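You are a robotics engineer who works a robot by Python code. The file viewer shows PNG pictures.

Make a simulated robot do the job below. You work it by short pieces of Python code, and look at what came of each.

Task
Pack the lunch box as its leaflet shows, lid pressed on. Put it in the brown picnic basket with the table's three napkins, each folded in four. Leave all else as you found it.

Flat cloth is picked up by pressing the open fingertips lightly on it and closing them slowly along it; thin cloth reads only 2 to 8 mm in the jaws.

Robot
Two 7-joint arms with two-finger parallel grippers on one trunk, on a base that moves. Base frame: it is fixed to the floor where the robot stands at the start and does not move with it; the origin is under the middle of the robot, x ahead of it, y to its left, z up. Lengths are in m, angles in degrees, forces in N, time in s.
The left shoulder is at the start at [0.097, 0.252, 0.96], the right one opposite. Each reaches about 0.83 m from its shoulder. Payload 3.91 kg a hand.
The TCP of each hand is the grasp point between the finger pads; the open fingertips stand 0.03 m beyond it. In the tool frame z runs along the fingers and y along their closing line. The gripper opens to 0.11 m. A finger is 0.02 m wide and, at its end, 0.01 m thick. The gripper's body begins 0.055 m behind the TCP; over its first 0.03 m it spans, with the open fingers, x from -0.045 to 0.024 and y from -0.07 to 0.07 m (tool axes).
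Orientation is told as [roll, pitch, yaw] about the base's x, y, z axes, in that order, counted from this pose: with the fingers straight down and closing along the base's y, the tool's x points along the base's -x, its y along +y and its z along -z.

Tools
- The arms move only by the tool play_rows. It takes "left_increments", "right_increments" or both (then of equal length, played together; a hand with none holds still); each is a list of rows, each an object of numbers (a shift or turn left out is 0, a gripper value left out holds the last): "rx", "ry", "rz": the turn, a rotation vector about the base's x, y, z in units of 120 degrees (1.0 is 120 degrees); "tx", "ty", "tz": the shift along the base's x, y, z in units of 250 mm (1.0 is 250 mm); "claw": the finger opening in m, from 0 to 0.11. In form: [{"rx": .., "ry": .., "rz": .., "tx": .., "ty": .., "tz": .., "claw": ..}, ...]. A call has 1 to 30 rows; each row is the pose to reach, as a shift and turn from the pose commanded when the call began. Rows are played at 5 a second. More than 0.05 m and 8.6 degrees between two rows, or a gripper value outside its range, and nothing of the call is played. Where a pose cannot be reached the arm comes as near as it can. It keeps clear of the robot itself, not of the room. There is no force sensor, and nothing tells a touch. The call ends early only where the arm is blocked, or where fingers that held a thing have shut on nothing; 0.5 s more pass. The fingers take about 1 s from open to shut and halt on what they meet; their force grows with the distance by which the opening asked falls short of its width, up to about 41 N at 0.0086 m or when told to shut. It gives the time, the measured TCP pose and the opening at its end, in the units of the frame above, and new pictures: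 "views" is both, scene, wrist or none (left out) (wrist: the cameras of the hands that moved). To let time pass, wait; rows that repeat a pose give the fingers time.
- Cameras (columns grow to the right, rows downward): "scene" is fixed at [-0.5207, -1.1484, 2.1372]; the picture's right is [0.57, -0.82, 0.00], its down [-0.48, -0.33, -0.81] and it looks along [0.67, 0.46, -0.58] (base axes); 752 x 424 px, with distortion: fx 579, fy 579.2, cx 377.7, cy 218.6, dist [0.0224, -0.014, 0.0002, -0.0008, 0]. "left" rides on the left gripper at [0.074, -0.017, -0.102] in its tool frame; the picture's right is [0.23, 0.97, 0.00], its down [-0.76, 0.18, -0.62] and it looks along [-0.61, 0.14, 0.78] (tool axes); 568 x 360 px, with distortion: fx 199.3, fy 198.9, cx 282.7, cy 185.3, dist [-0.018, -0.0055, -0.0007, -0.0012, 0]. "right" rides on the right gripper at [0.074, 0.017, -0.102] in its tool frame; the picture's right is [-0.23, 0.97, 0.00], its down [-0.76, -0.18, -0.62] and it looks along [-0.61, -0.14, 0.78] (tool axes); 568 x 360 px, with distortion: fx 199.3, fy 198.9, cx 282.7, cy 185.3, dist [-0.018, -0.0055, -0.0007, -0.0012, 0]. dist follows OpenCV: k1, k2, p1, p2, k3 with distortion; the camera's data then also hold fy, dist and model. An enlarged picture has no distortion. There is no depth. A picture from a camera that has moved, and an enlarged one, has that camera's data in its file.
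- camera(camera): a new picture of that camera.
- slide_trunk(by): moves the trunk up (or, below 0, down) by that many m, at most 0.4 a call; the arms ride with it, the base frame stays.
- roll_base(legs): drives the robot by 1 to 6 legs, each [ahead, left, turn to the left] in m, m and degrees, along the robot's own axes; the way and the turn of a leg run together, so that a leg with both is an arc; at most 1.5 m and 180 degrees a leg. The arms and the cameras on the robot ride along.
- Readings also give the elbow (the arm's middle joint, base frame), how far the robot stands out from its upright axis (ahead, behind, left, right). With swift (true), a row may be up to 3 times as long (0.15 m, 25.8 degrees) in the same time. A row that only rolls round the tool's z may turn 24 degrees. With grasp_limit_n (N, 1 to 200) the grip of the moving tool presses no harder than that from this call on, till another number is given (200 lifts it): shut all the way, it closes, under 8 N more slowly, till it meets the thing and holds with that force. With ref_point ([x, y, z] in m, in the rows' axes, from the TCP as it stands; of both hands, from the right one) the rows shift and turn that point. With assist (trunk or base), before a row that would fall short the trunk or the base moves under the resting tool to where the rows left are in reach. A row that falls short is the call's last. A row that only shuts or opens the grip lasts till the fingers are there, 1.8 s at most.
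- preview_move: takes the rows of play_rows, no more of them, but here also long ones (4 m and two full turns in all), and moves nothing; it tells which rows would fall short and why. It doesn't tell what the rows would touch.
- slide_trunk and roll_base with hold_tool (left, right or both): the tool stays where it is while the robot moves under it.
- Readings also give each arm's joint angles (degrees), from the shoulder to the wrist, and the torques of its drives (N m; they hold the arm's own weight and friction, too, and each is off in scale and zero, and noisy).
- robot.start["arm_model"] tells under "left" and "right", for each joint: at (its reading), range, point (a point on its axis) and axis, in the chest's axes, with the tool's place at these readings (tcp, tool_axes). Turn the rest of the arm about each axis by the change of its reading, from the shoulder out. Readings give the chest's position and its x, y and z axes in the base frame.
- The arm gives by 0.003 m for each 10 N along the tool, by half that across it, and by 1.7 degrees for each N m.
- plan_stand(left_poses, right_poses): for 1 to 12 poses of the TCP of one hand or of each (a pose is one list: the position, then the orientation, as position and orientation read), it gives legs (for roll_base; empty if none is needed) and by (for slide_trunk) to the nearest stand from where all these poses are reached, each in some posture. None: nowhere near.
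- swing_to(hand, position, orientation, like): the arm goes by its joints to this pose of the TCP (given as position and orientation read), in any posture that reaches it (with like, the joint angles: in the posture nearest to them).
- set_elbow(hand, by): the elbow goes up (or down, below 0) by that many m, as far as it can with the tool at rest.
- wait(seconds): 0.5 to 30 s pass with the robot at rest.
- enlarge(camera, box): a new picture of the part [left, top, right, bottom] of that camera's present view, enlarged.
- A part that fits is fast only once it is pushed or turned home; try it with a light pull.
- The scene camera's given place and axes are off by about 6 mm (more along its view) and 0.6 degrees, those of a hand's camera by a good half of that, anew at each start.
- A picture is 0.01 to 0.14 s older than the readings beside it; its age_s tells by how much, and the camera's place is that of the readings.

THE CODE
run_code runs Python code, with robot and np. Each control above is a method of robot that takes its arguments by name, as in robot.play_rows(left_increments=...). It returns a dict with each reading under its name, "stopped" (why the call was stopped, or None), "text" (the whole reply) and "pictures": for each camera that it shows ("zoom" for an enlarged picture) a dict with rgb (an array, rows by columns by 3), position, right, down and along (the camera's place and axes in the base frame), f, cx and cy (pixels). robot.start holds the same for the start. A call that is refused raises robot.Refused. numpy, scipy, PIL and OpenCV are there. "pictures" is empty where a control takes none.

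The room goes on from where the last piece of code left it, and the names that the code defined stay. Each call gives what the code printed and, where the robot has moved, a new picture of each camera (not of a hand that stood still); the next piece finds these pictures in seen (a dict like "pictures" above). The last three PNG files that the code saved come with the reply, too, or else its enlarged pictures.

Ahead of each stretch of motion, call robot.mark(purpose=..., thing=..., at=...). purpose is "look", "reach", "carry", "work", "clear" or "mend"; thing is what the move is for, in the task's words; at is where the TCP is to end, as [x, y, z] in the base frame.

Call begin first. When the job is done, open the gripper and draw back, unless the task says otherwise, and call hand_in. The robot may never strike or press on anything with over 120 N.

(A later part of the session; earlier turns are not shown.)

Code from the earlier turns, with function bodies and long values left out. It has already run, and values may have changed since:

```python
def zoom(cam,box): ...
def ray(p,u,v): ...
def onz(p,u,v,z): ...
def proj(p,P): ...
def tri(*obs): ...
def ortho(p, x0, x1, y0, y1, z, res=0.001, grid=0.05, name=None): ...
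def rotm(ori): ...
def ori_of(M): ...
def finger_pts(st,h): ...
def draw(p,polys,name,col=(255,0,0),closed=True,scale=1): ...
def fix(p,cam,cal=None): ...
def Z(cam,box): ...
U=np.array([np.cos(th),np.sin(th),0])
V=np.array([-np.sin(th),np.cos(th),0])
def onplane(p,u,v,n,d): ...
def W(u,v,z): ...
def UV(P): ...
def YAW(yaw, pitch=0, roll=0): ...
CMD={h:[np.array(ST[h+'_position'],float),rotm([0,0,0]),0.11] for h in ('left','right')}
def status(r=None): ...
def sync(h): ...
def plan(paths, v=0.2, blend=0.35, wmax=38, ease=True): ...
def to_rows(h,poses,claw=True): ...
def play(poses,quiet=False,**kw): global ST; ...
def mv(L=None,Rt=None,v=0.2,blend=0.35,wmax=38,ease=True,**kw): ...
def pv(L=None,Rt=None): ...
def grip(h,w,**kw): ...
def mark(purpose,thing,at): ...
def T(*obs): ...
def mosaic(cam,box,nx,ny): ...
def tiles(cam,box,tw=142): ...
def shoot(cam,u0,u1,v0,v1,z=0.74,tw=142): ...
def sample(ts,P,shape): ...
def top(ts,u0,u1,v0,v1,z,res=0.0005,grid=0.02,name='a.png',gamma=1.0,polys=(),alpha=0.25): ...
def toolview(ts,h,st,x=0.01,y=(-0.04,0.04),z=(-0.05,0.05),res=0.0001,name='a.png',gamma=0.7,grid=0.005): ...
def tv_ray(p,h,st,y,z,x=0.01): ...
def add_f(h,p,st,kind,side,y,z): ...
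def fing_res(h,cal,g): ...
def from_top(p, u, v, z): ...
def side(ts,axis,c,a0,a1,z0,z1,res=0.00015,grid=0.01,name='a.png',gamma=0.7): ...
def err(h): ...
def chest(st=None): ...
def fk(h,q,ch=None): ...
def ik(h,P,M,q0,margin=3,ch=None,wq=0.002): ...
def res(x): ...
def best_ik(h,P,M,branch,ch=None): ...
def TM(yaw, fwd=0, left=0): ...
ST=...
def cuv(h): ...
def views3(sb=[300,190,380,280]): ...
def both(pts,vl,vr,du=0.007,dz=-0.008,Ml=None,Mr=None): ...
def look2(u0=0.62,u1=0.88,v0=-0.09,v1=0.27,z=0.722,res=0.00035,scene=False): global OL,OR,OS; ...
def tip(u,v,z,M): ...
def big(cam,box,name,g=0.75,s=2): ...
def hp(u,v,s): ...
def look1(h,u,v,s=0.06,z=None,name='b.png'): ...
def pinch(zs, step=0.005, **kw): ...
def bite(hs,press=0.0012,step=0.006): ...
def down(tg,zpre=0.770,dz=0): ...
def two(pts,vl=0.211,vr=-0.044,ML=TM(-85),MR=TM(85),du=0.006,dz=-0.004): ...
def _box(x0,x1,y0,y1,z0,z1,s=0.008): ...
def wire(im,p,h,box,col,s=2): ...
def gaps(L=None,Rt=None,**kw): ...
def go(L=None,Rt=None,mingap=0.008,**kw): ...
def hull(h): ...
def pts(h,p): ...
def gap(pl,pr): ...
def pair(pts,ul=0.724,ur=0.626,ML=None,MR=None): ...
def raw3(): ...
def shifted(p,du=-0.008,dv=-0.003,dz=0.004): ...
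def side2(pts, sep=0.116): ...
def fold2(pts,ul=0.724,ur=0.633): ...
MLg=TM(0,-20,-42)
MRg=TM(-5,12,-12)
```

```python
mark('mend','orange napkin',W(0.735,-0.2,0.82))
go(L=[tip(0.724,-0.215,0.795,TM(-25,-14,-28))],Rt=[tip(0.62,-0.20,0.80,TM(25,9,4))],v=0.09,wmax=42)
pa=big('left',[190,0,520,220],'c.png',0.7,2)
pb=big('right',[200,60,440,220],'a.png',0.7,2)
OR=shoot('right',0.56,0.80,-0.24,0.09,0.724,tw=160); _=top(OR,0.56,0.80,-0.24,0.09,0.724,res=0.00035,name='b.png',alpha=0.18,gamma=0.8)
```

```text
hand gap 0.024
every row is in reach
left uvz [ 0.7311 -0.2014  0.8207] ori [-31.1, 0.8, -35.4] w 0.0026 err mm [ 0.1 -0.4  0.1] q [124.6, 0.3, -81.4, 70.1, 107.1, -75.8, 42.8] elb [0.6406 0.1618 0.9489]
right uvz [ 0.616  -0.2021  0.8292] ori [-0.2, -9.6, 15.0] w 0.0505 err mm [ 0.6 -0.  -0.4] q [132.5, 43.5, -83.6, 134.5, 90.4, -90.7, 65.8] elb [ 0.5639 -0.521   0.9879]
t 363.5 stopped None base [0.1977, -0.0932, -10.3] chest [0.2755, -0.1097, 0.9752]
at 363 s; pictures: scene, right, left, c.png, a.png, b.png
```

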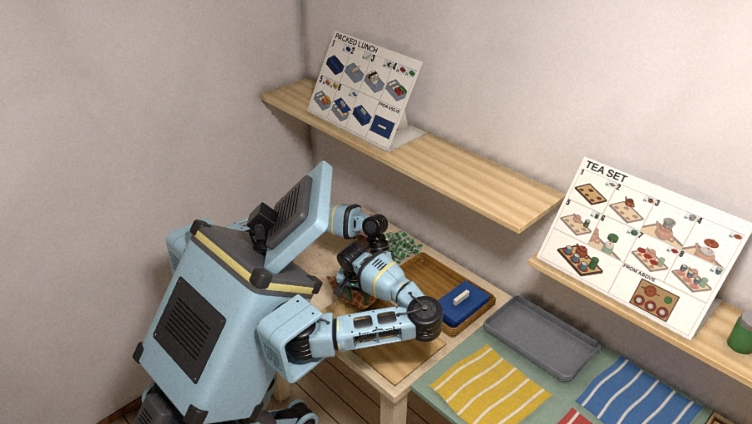

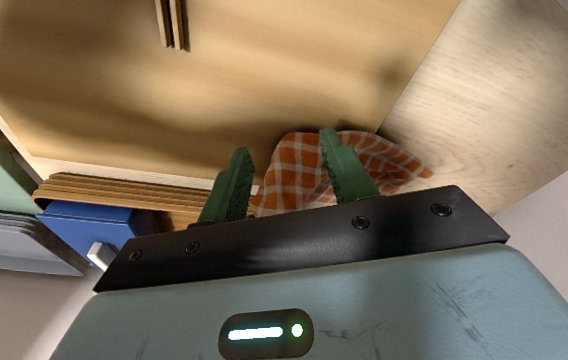

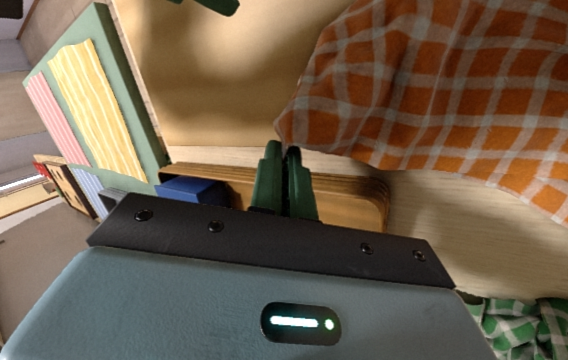

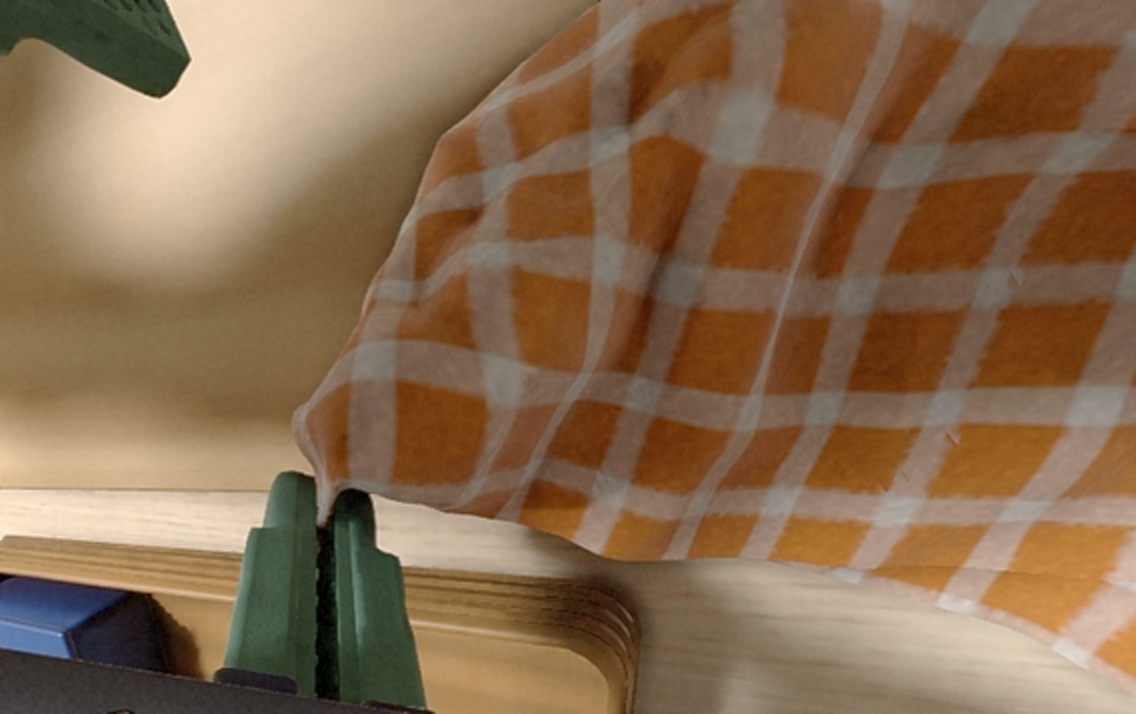

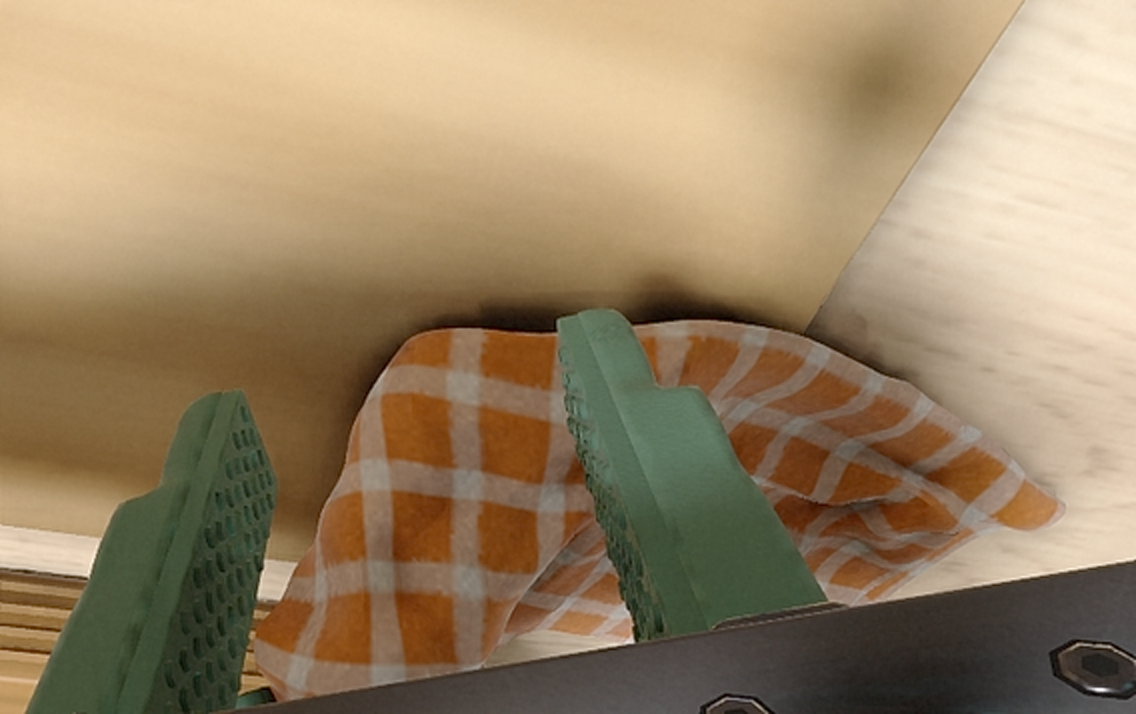

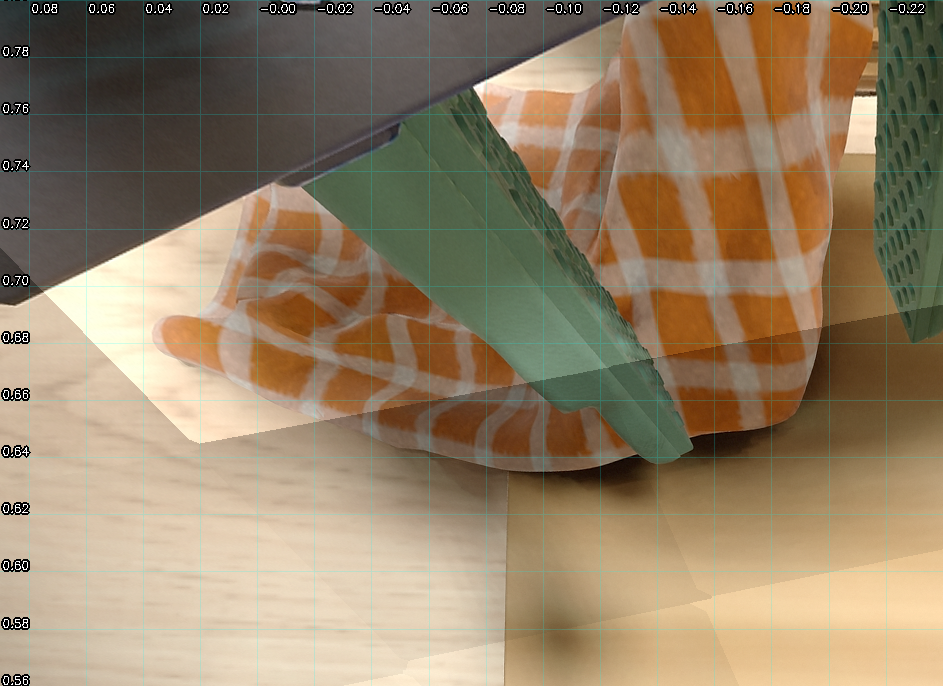

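```python
pb=big('right',[255,110,345,170],'b.png',0.6,2)
pc=big('scene',[335,275,390,315],'c.png',0.7,1.7)
for f in (10,20,30):
    print(f,[gap(tip(u,-0.205,z,TM(-25,-20,-28)),tip(0.655,-0.18,0.725,TM(35,f,f*0.7))+(0.05,)) for u,z in ((0.724,0.795),(0.735,0.77),(0.745,0.75))])
```

```text
10 [0.027, 0.032, 0.036]
20 [0.042, 0.049, 0.055]
30 [0.057, 0.055, 0.057]
at 363 s; pictures: b.png, c.png
```

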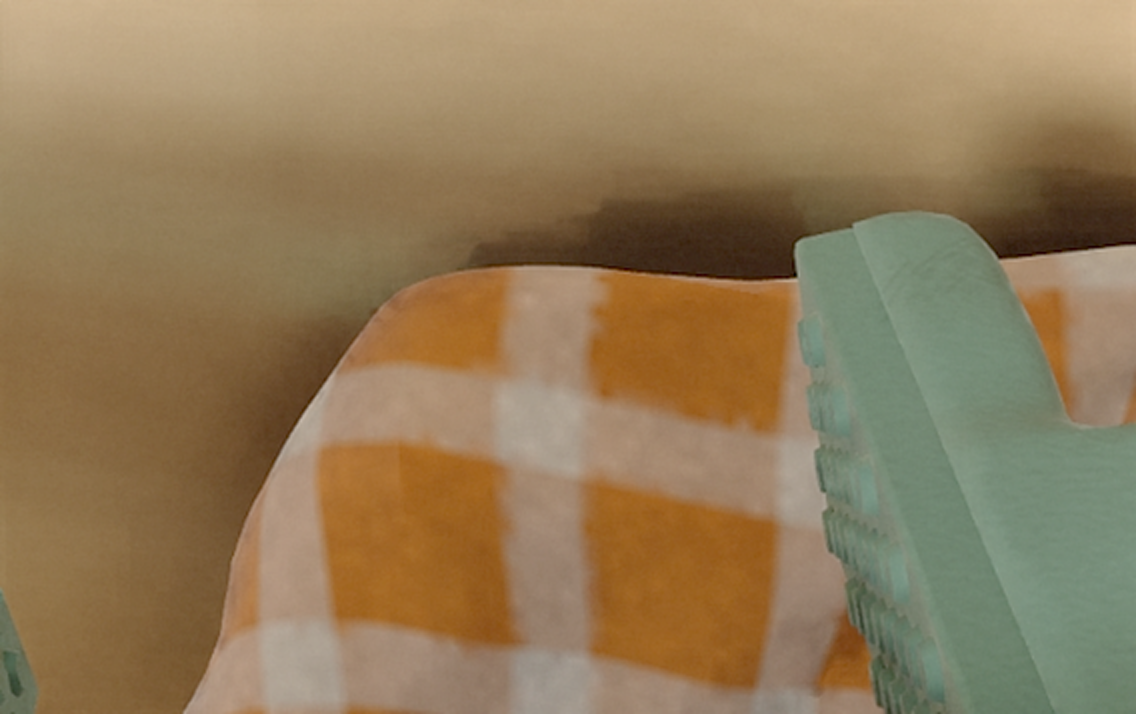

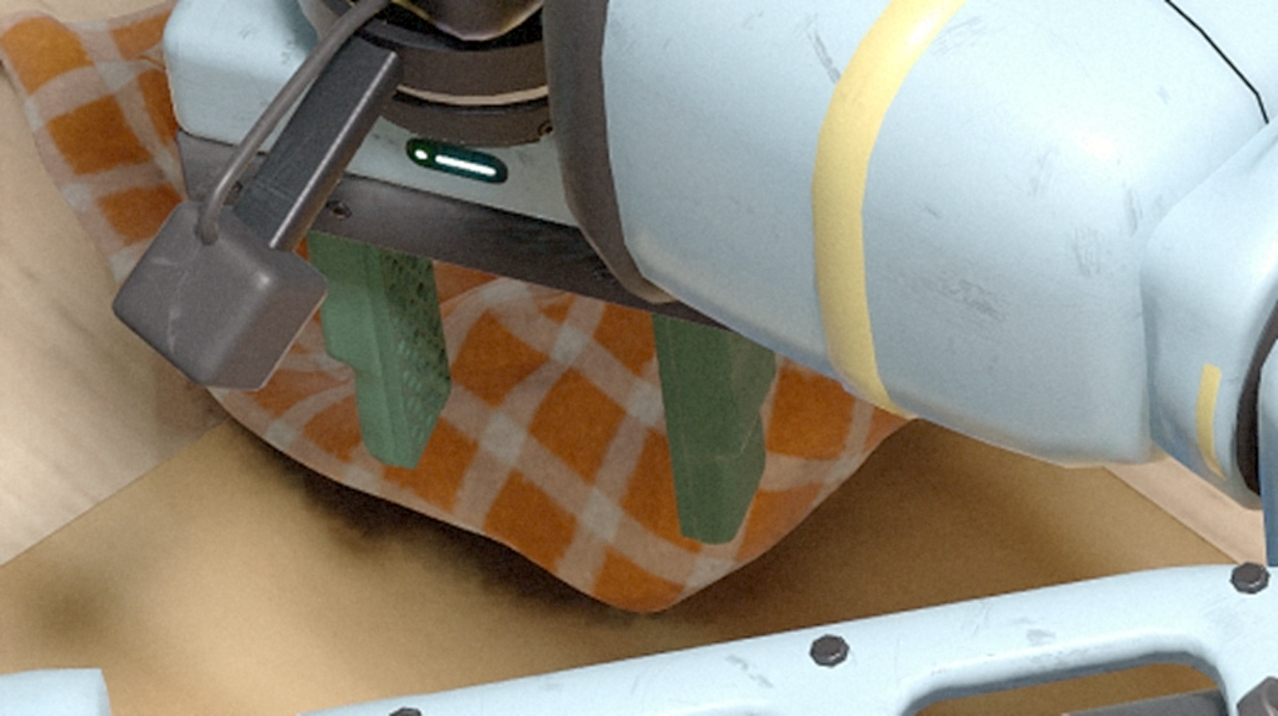

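```python
MRp=TM(38,6,5); P=(0.6575,-0.181); zt=0.7245; Ls=tip(0.727,-0.213,0.79,TM(-22,-20,-28))
mark('mend','orange napkin',W(*P,0.755))
go(Rt=[tip(*P,0.752,MRp)+(0.052,),tip(*P,zt+0.008,MRp),tip(*P,zt,MRp)],L=[Ls]*3,v=[0.1,0.05,0.025],blend=0.15,quiet=True)
print(err('right'),ST['right_position'][2])
pb=big('right',[215,95,355,195],'a.png',0.7,2)
```

```text
hand gap 0.006
Traceback (most recent call last):
  File "code156", line 3, in <module>
    go(Rt=[tip(*P,0.752,MRp)+(0.052,),tip(*P,zt+0.008,MRp),tip(*P,zt,MRp)],L=[Ls]*3,v=[0.1,0.05,0.025],blend=0.15,quiet=True)
    ~~^^^^^^^^^^^^^^^^^^^^^^^^^^^^^^^^^^^^^^^^^^^^^^^^^^^^^^^^^^^^^^^^^^^^^^^^^^^^^^^^^^^^^^^^^^^^^^^^^^^^^^^^^^^^^^^^^^^^^^^
  File "code117", line 13, in go
    if g<mingap: raise RuntimeError('hands too close')
                 ^^^^^^^^^^^^^^^^^^^^^^^^^^^^^^^^^^^^^
RuntimeError: hands too close
at 363 s; pictures: none, as the robot has not moved
```

```python
MRp=TM(38,9,7); Ls=tip(0.736,-0.208,0.782,TM(-22,-21,-28))
go(Rt=[tip(0.645,-0.188,0.755,MRp)+(0.052,),tip(*P,zt+0.008,MRp),tip(*P,zt,MRp)],L=[Ls]*3,v=[0.1,0.05,0.025],blend=0.15,quiet=True)
print(err('right'),ST['right_position'][2])
pb=big('right',[215,95,355,215],'a.png',0.7,2)
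pa=big('left',[150,0,450,150],'b.png',0.7,2)
```

```text
hand gap 0.025
every row is in reach
[0.1715 0.5346 5.192 ] 0.7591
at 365 s; pictures: scene, right, left, a.png, b.png
```

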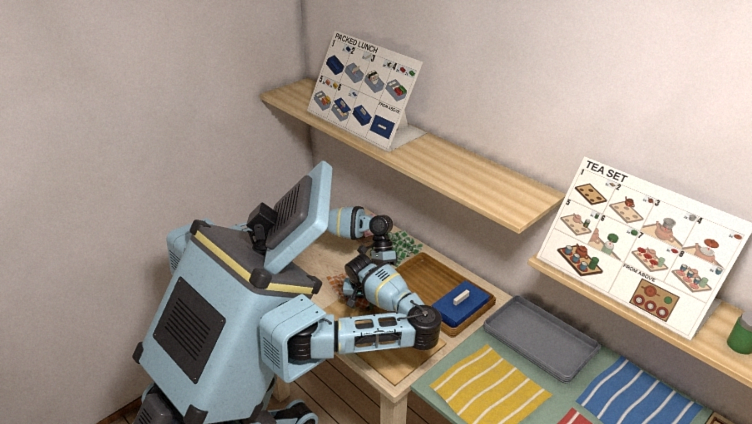

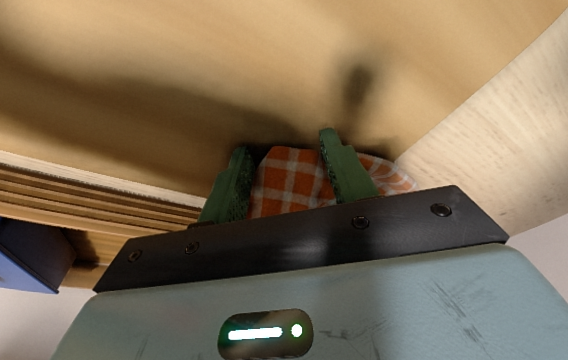

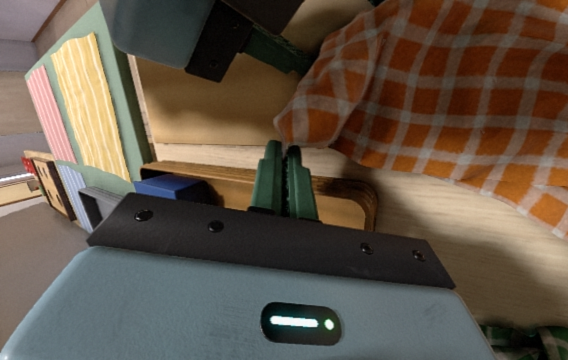

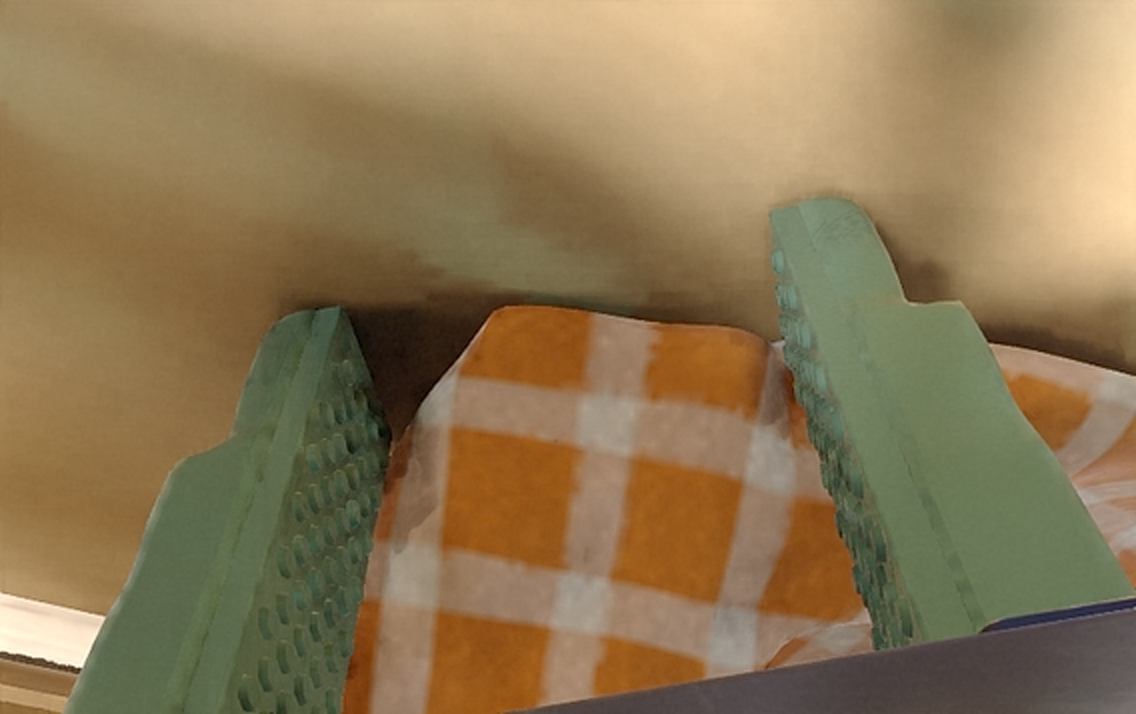

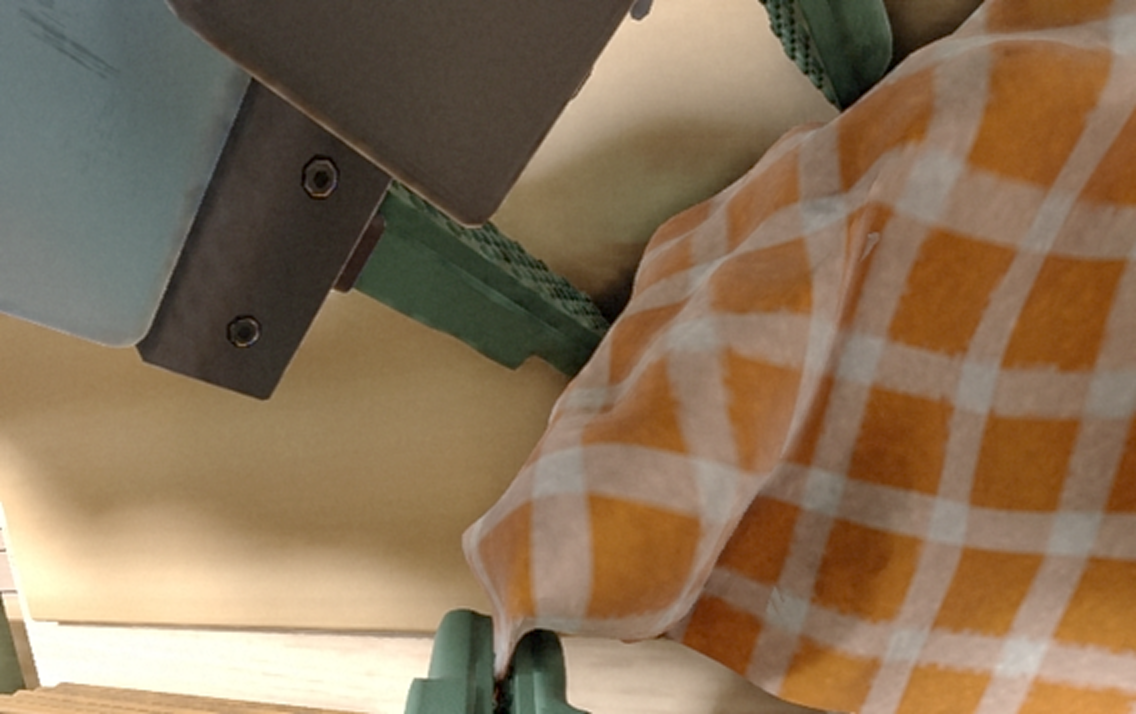

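```python
Pn=CMD['right'][0]+0.003*U+0.001*V; Pn[2]=0.7585
play({'right':[(Pn,CMD['right'][1],0.0)]*2})
pb=big('right',[215,95,355,215],'a.png',0.7,2)
pa=big('left',[150,0,450,150],'b.png',0.7,2)
```

```text
left uvz [ 0.7469 -0.1943  0.8065] ori [-34.2, 8.3, -34.7] w 0.0026 err mm [ 0.6 -0.  -0.1] q [122.0, -2.3, -79.8, 59.4, 111.7, -81.4, 38.0] elb [0.6379 0.1471 0.935 ]
right uvz [ 0.6558 -0.1834  0.7589] ori [-0.2, -11.1, 28.2] w 0.0035 err mm [-0.   0.2  0.4] q [123.2, 40.9, -88.5, 127.0, 78.0, -83.5, 47.9] elb [ 0.5731 -0.5093  0.943 ]
t 366.6 stopped None base [0.1977, -0.0933, -10.3] chest [0.2753, -0.1096, 0.9752]
at 367 s; pictures: scene, right, a.png, b.png
```

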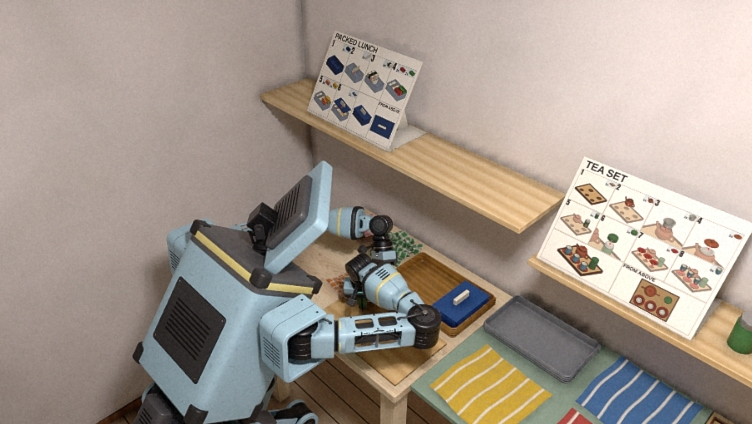

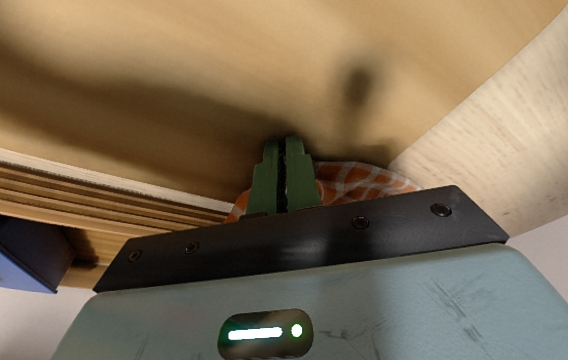

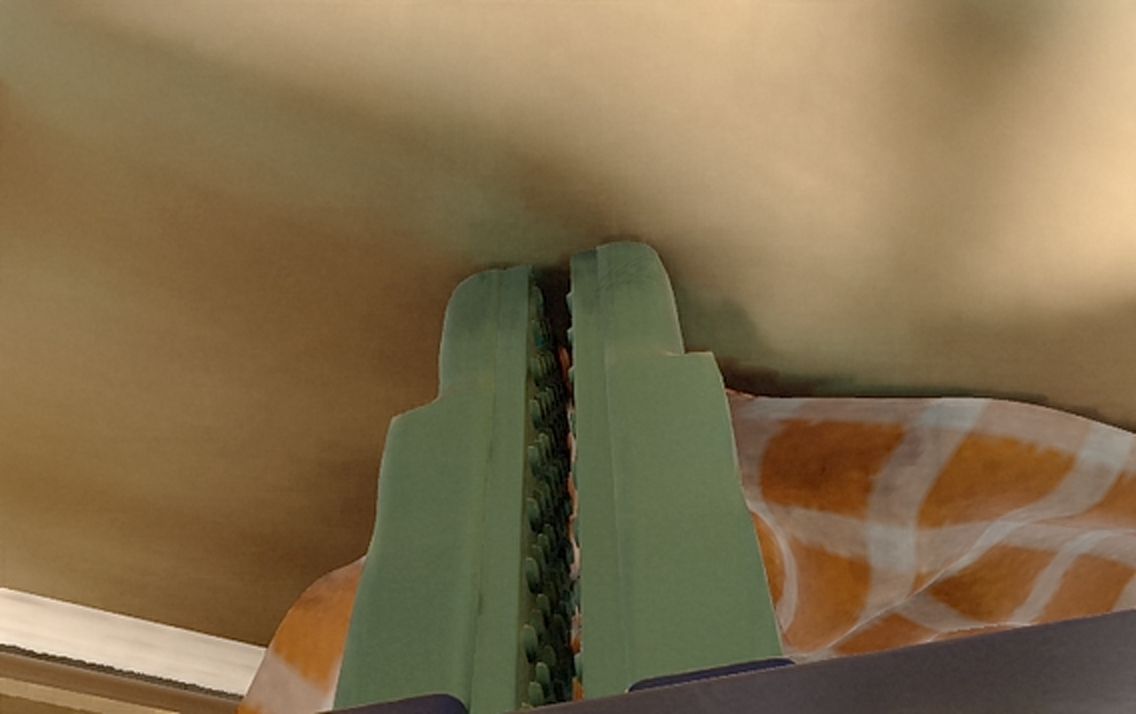

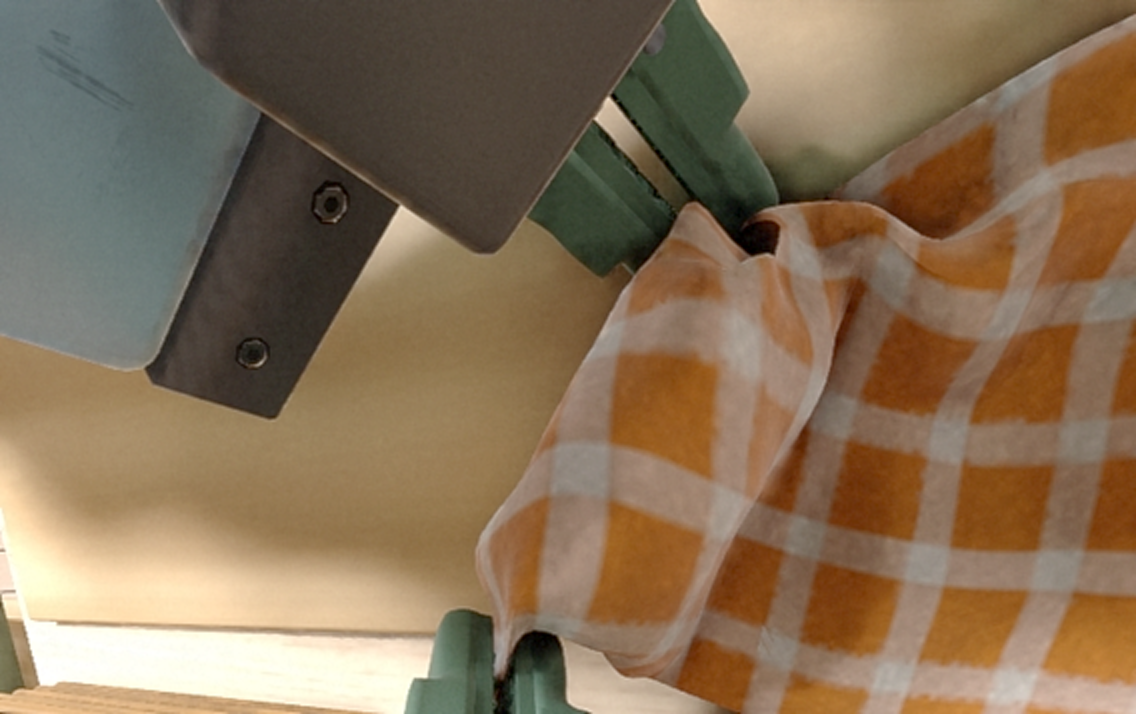

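```python
mark('work','orange napkin',W(0.66,-0.12,0.81))
go(L=[tip(0.738,-0.21,0.79,TM(-15,-22,-28)),tip(0.75,-0.135,0.792,TM(-3,-23,-32))],Rt=[tip(0.655,-0.19,0.78,TM(22,14,4)),tip(0.667,-0.125,0.782,TM(0,16,-4))],v=0.07,wmax=40)
pa=big('left',[190,0,530,230],'c.png',0.7,2)
look2(0.58,0.84,-0.20,0.10)
```

```text
hand gap 0.027
every row is in reach
left uvz [ 0.7617 -0.12    0.8158] ori [-34.5, 19.8, -19.6] w 0.0026 err mm [ 0.6 -0.4  0.6] q [121.5, 9.8, -79.2, 67.3, 117.1, -82.2, 53.0] elb [0.6401 0.2174 0.933 ]
right uvz [ 0.6588 -0.1225  0.8103] ori [-4.4, -15.9, -9.3] w 0.0032 err mm [ 0.   0.5 -0.5] q [130.8, 22.9, -87.5, 121.5, 79.0, -98.0, 96.9] elb [ 0.6218 -0.4165  0.981 ]
t 369.3 stopped None base [0.1977, -0.0932, -10.3] chest [0.2756, -0.1098, 0.9752]
cams [ 0.732  -0.0702  0.9293] [ 0.5654 -0.1027  0.8856]
at 369 s; pictures: scene, right, left, c.png, a.png, b.png
```

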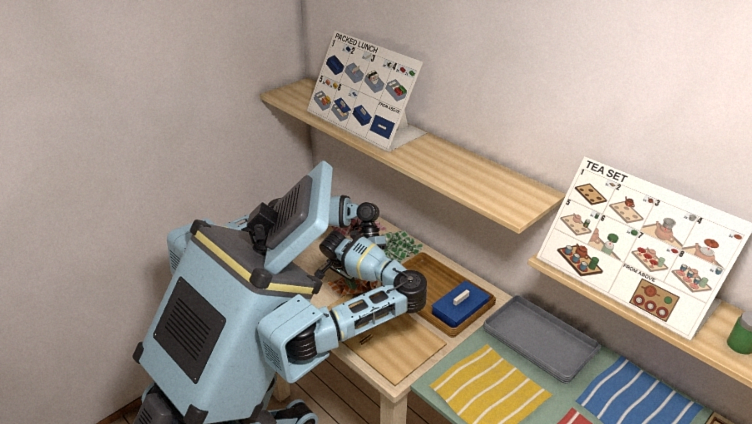

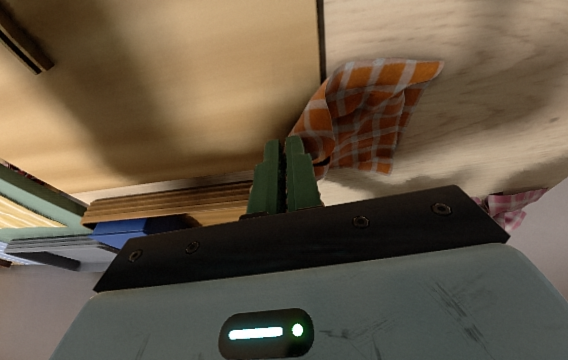

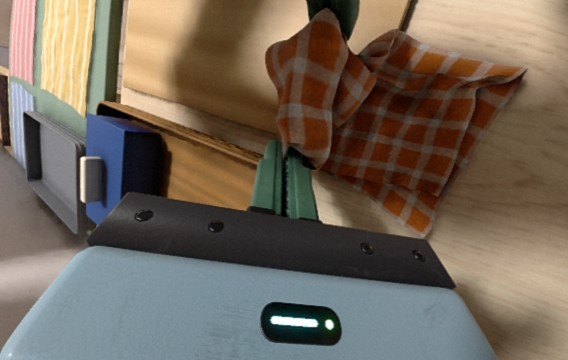

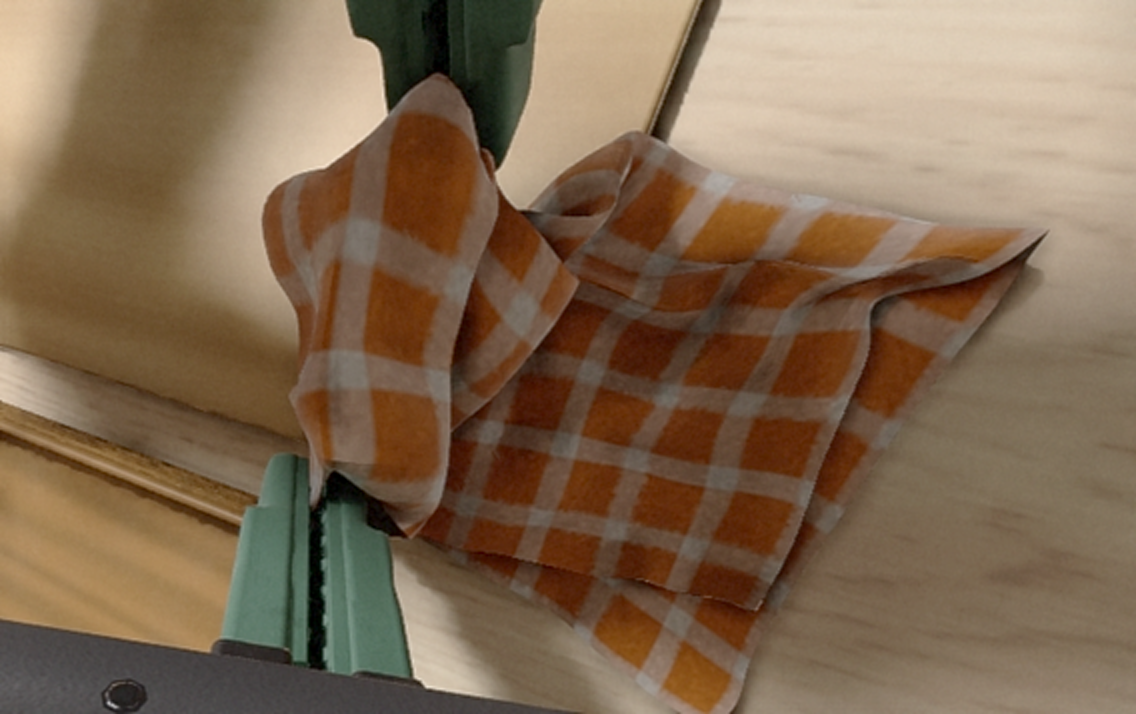

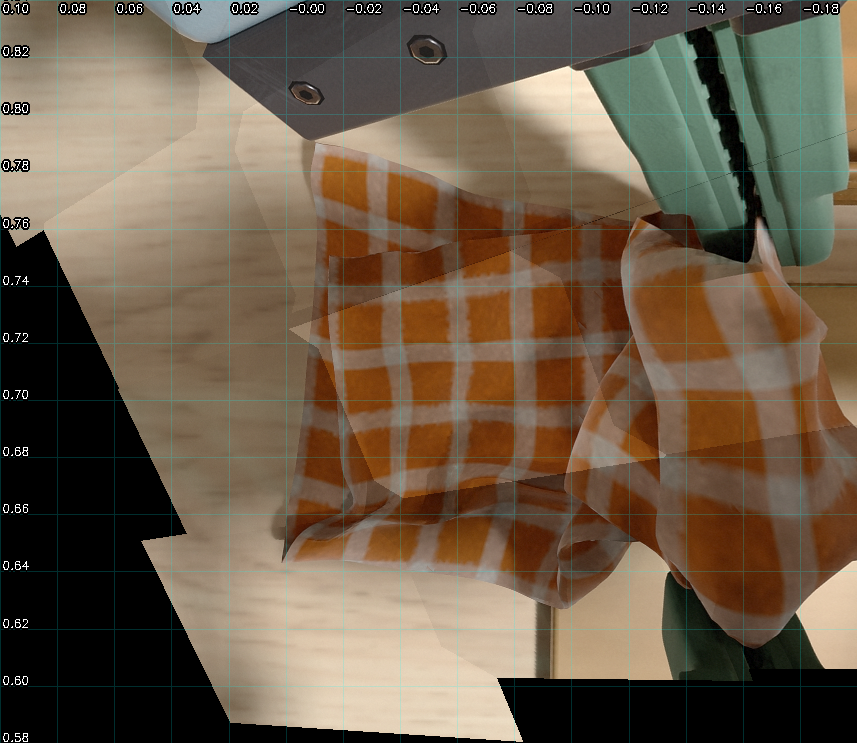

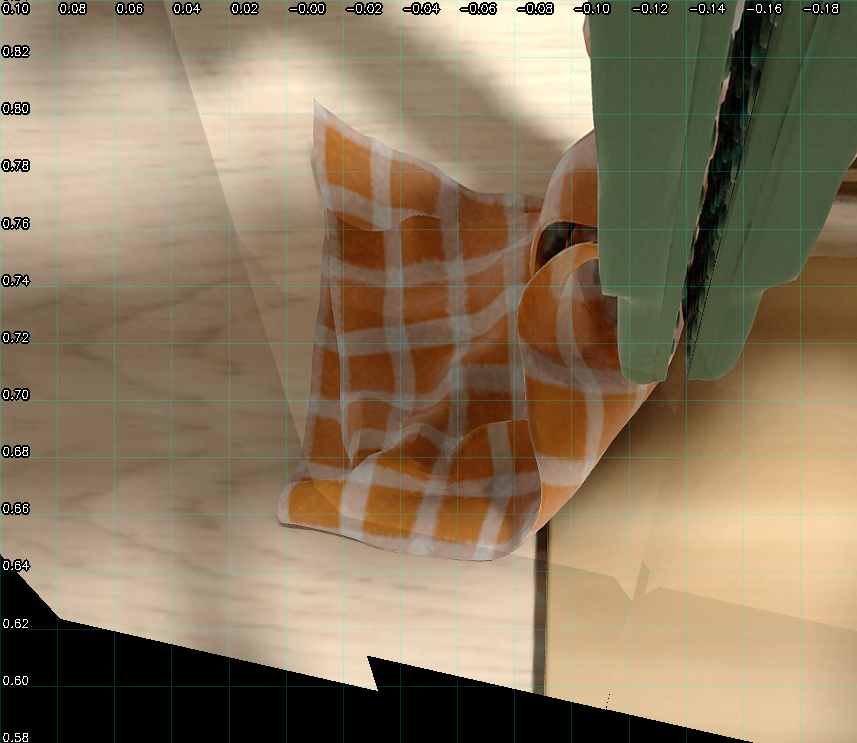

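```python
mark('work','orange napkin',W(0.645,-0.07,0.81))
go(L=[tip(0.75,-0.075,0.788,TM(0,-20,-42))],Rt=[tip(0.655,-0.072,0.78,TM(-8,13,-24))],v=0.07,wmax=40)
pa=big('left',[190,0,480,220],'c.png',0.7,2)
look2(0.58,0.84,-0.20,0.10)
```

```text
hand gap 0.025
every row is in reach
left uvz [ 0.7597 -0.0551  0.8089] ori [-43.7, 18.2, -17.3] w 0.0026 err mm [0.4 0.2 0.3] q [115.6, 24.5, -75.0, 80.9, 118.5, -75.1, 51.9] elb [0.618  0.301  0.9041]
right uvz [ 0.6483 -0.059   0.8065] ori [-22.6, -15.7, -14.8] w 0.0032 err mm [-0.1  0.9 -0.2] q [144.2, -0.7, -102.5, 102.4, 95.0, -100.4, 107.4] elb [ 0.6253 -0.281   1.0502]
t 370.9 stopped None base [0.1977, -0.0932, -10.3] chest [0.2756, -0.1097, 0.9747]
cams [0.7245 0.0079 0.9133] [ 0.5636 -0.0015  0.871 ]
at 371 s; pictures: scene, right, left, c.png, a.png, b.png
```

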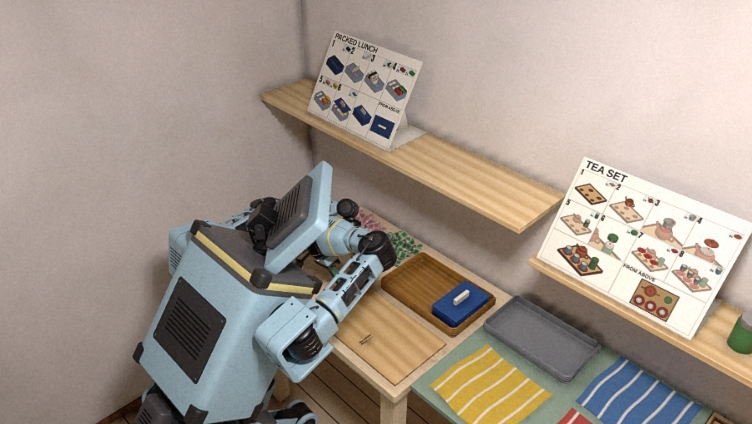

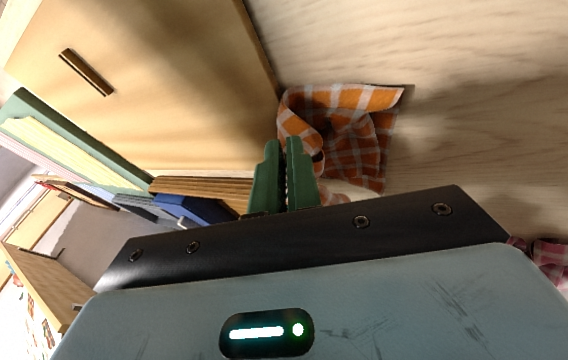

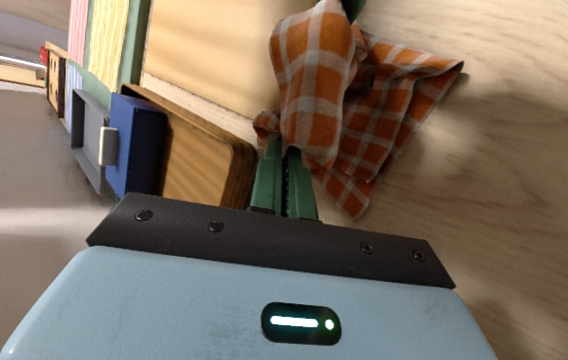

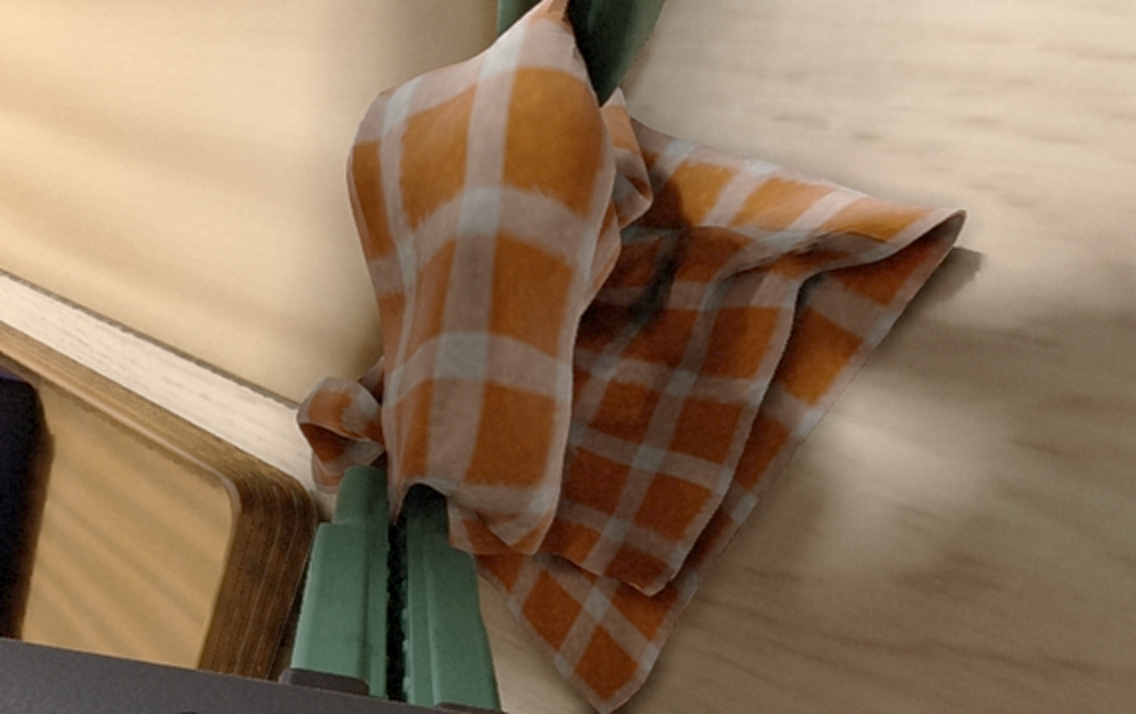

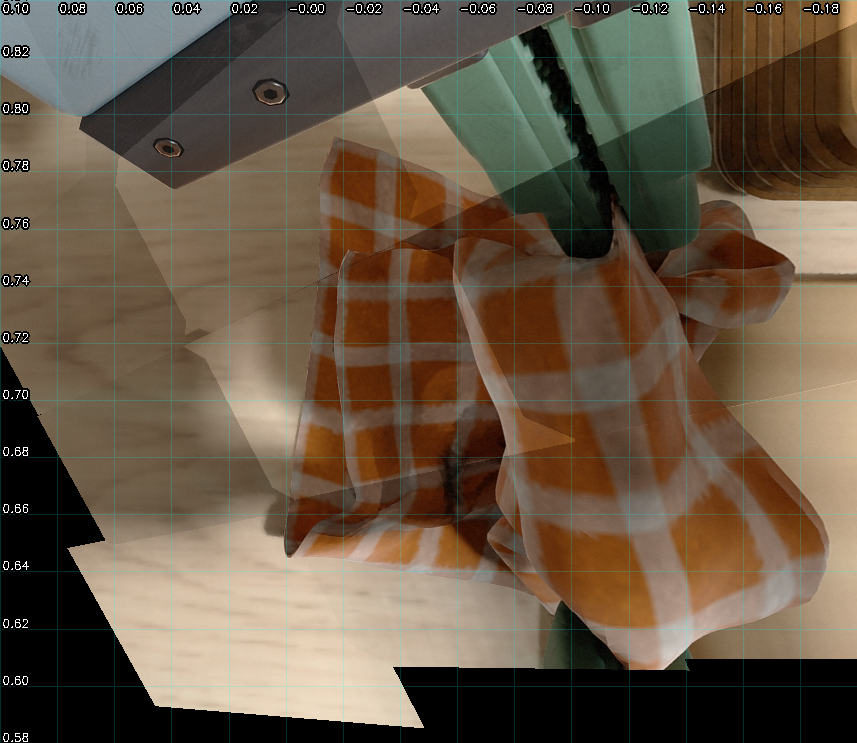

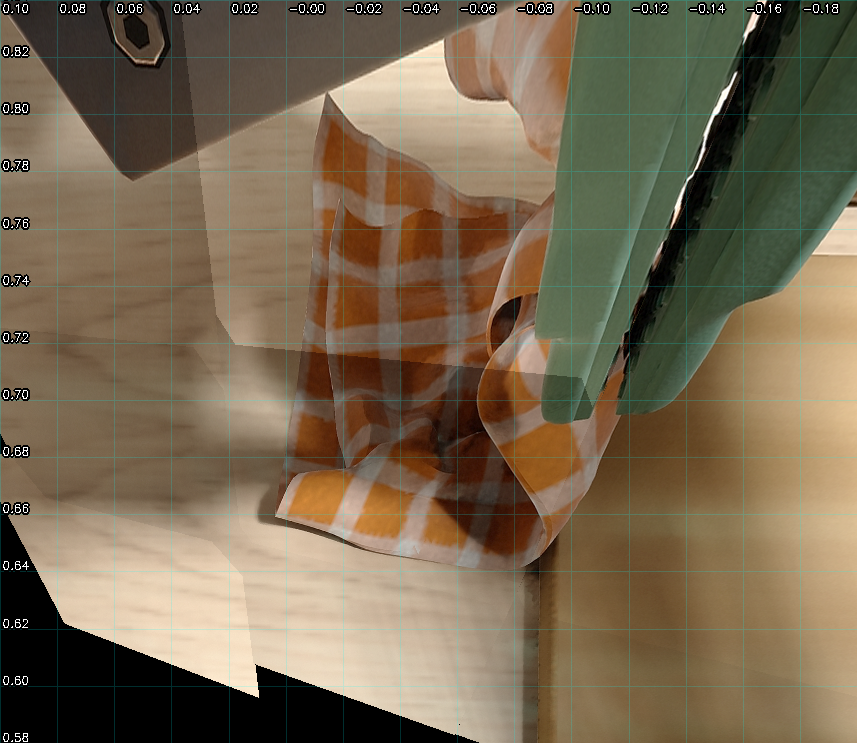

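```python
mark('mend','orange napkin',W(0.62,-0.25,0.78))
go(L=[tip(0.738,-0.14,0.83,TM(-10,-15,-36)),tip(0.722,-0.25,0.79,TM(-25,-8,-36)),tip(0.716,-0.285,0.755,TM(-35,-6,-36))],
   Rt=[tip(0.640,-0.135,0.82,TM(10,16,-8)),tip(0.625,-0.235,0.785,TM(30,15,5)),tip(0.619,-0.268,0.75,TM(38,14,6))],v=0.09,wmax=40)
pc=big('scene',[320,265,400,325],'c.png',0.75,1.7)
look2(0.56,0.82,-0.32,0.04,res=0.0004,z=0.726)
```

```text
hand gap 0.023
every row is in reach
left uvz [ 0.7193 -0.2674  0.7789] ori [-33.9, -15.0, -40.4] w 0.0026 err mm [ 0.3  0.  -0.2] q [119.7, -4.2, -84.8, 71.9, 96.5, -59.6, 36.9] elb [0.6341 0.1353 0.92  ]
right uvz [ 0.6116 -0.271   0.7784] ori [-3.8, -14.6, 28.7] w 0.0032 err mm [-0.2  0.1 -0.5] q [137.7, 60.5, -101.3, 142.6, 77.9, -76.6, 45.2] elb [ 0.4896 -0.5889  0.991 ]
t 374.9 stopped None base [0.1977, -0.0932, -10.3] chest [0.2755, -0.1097, 0.9757]
cams [ 0.6592 -0.1821  0.8514] [ 0.5276 -0.3133  0.8561]
at 375 s; pictures: scene, right, left, c.png, a.png, b.png
```

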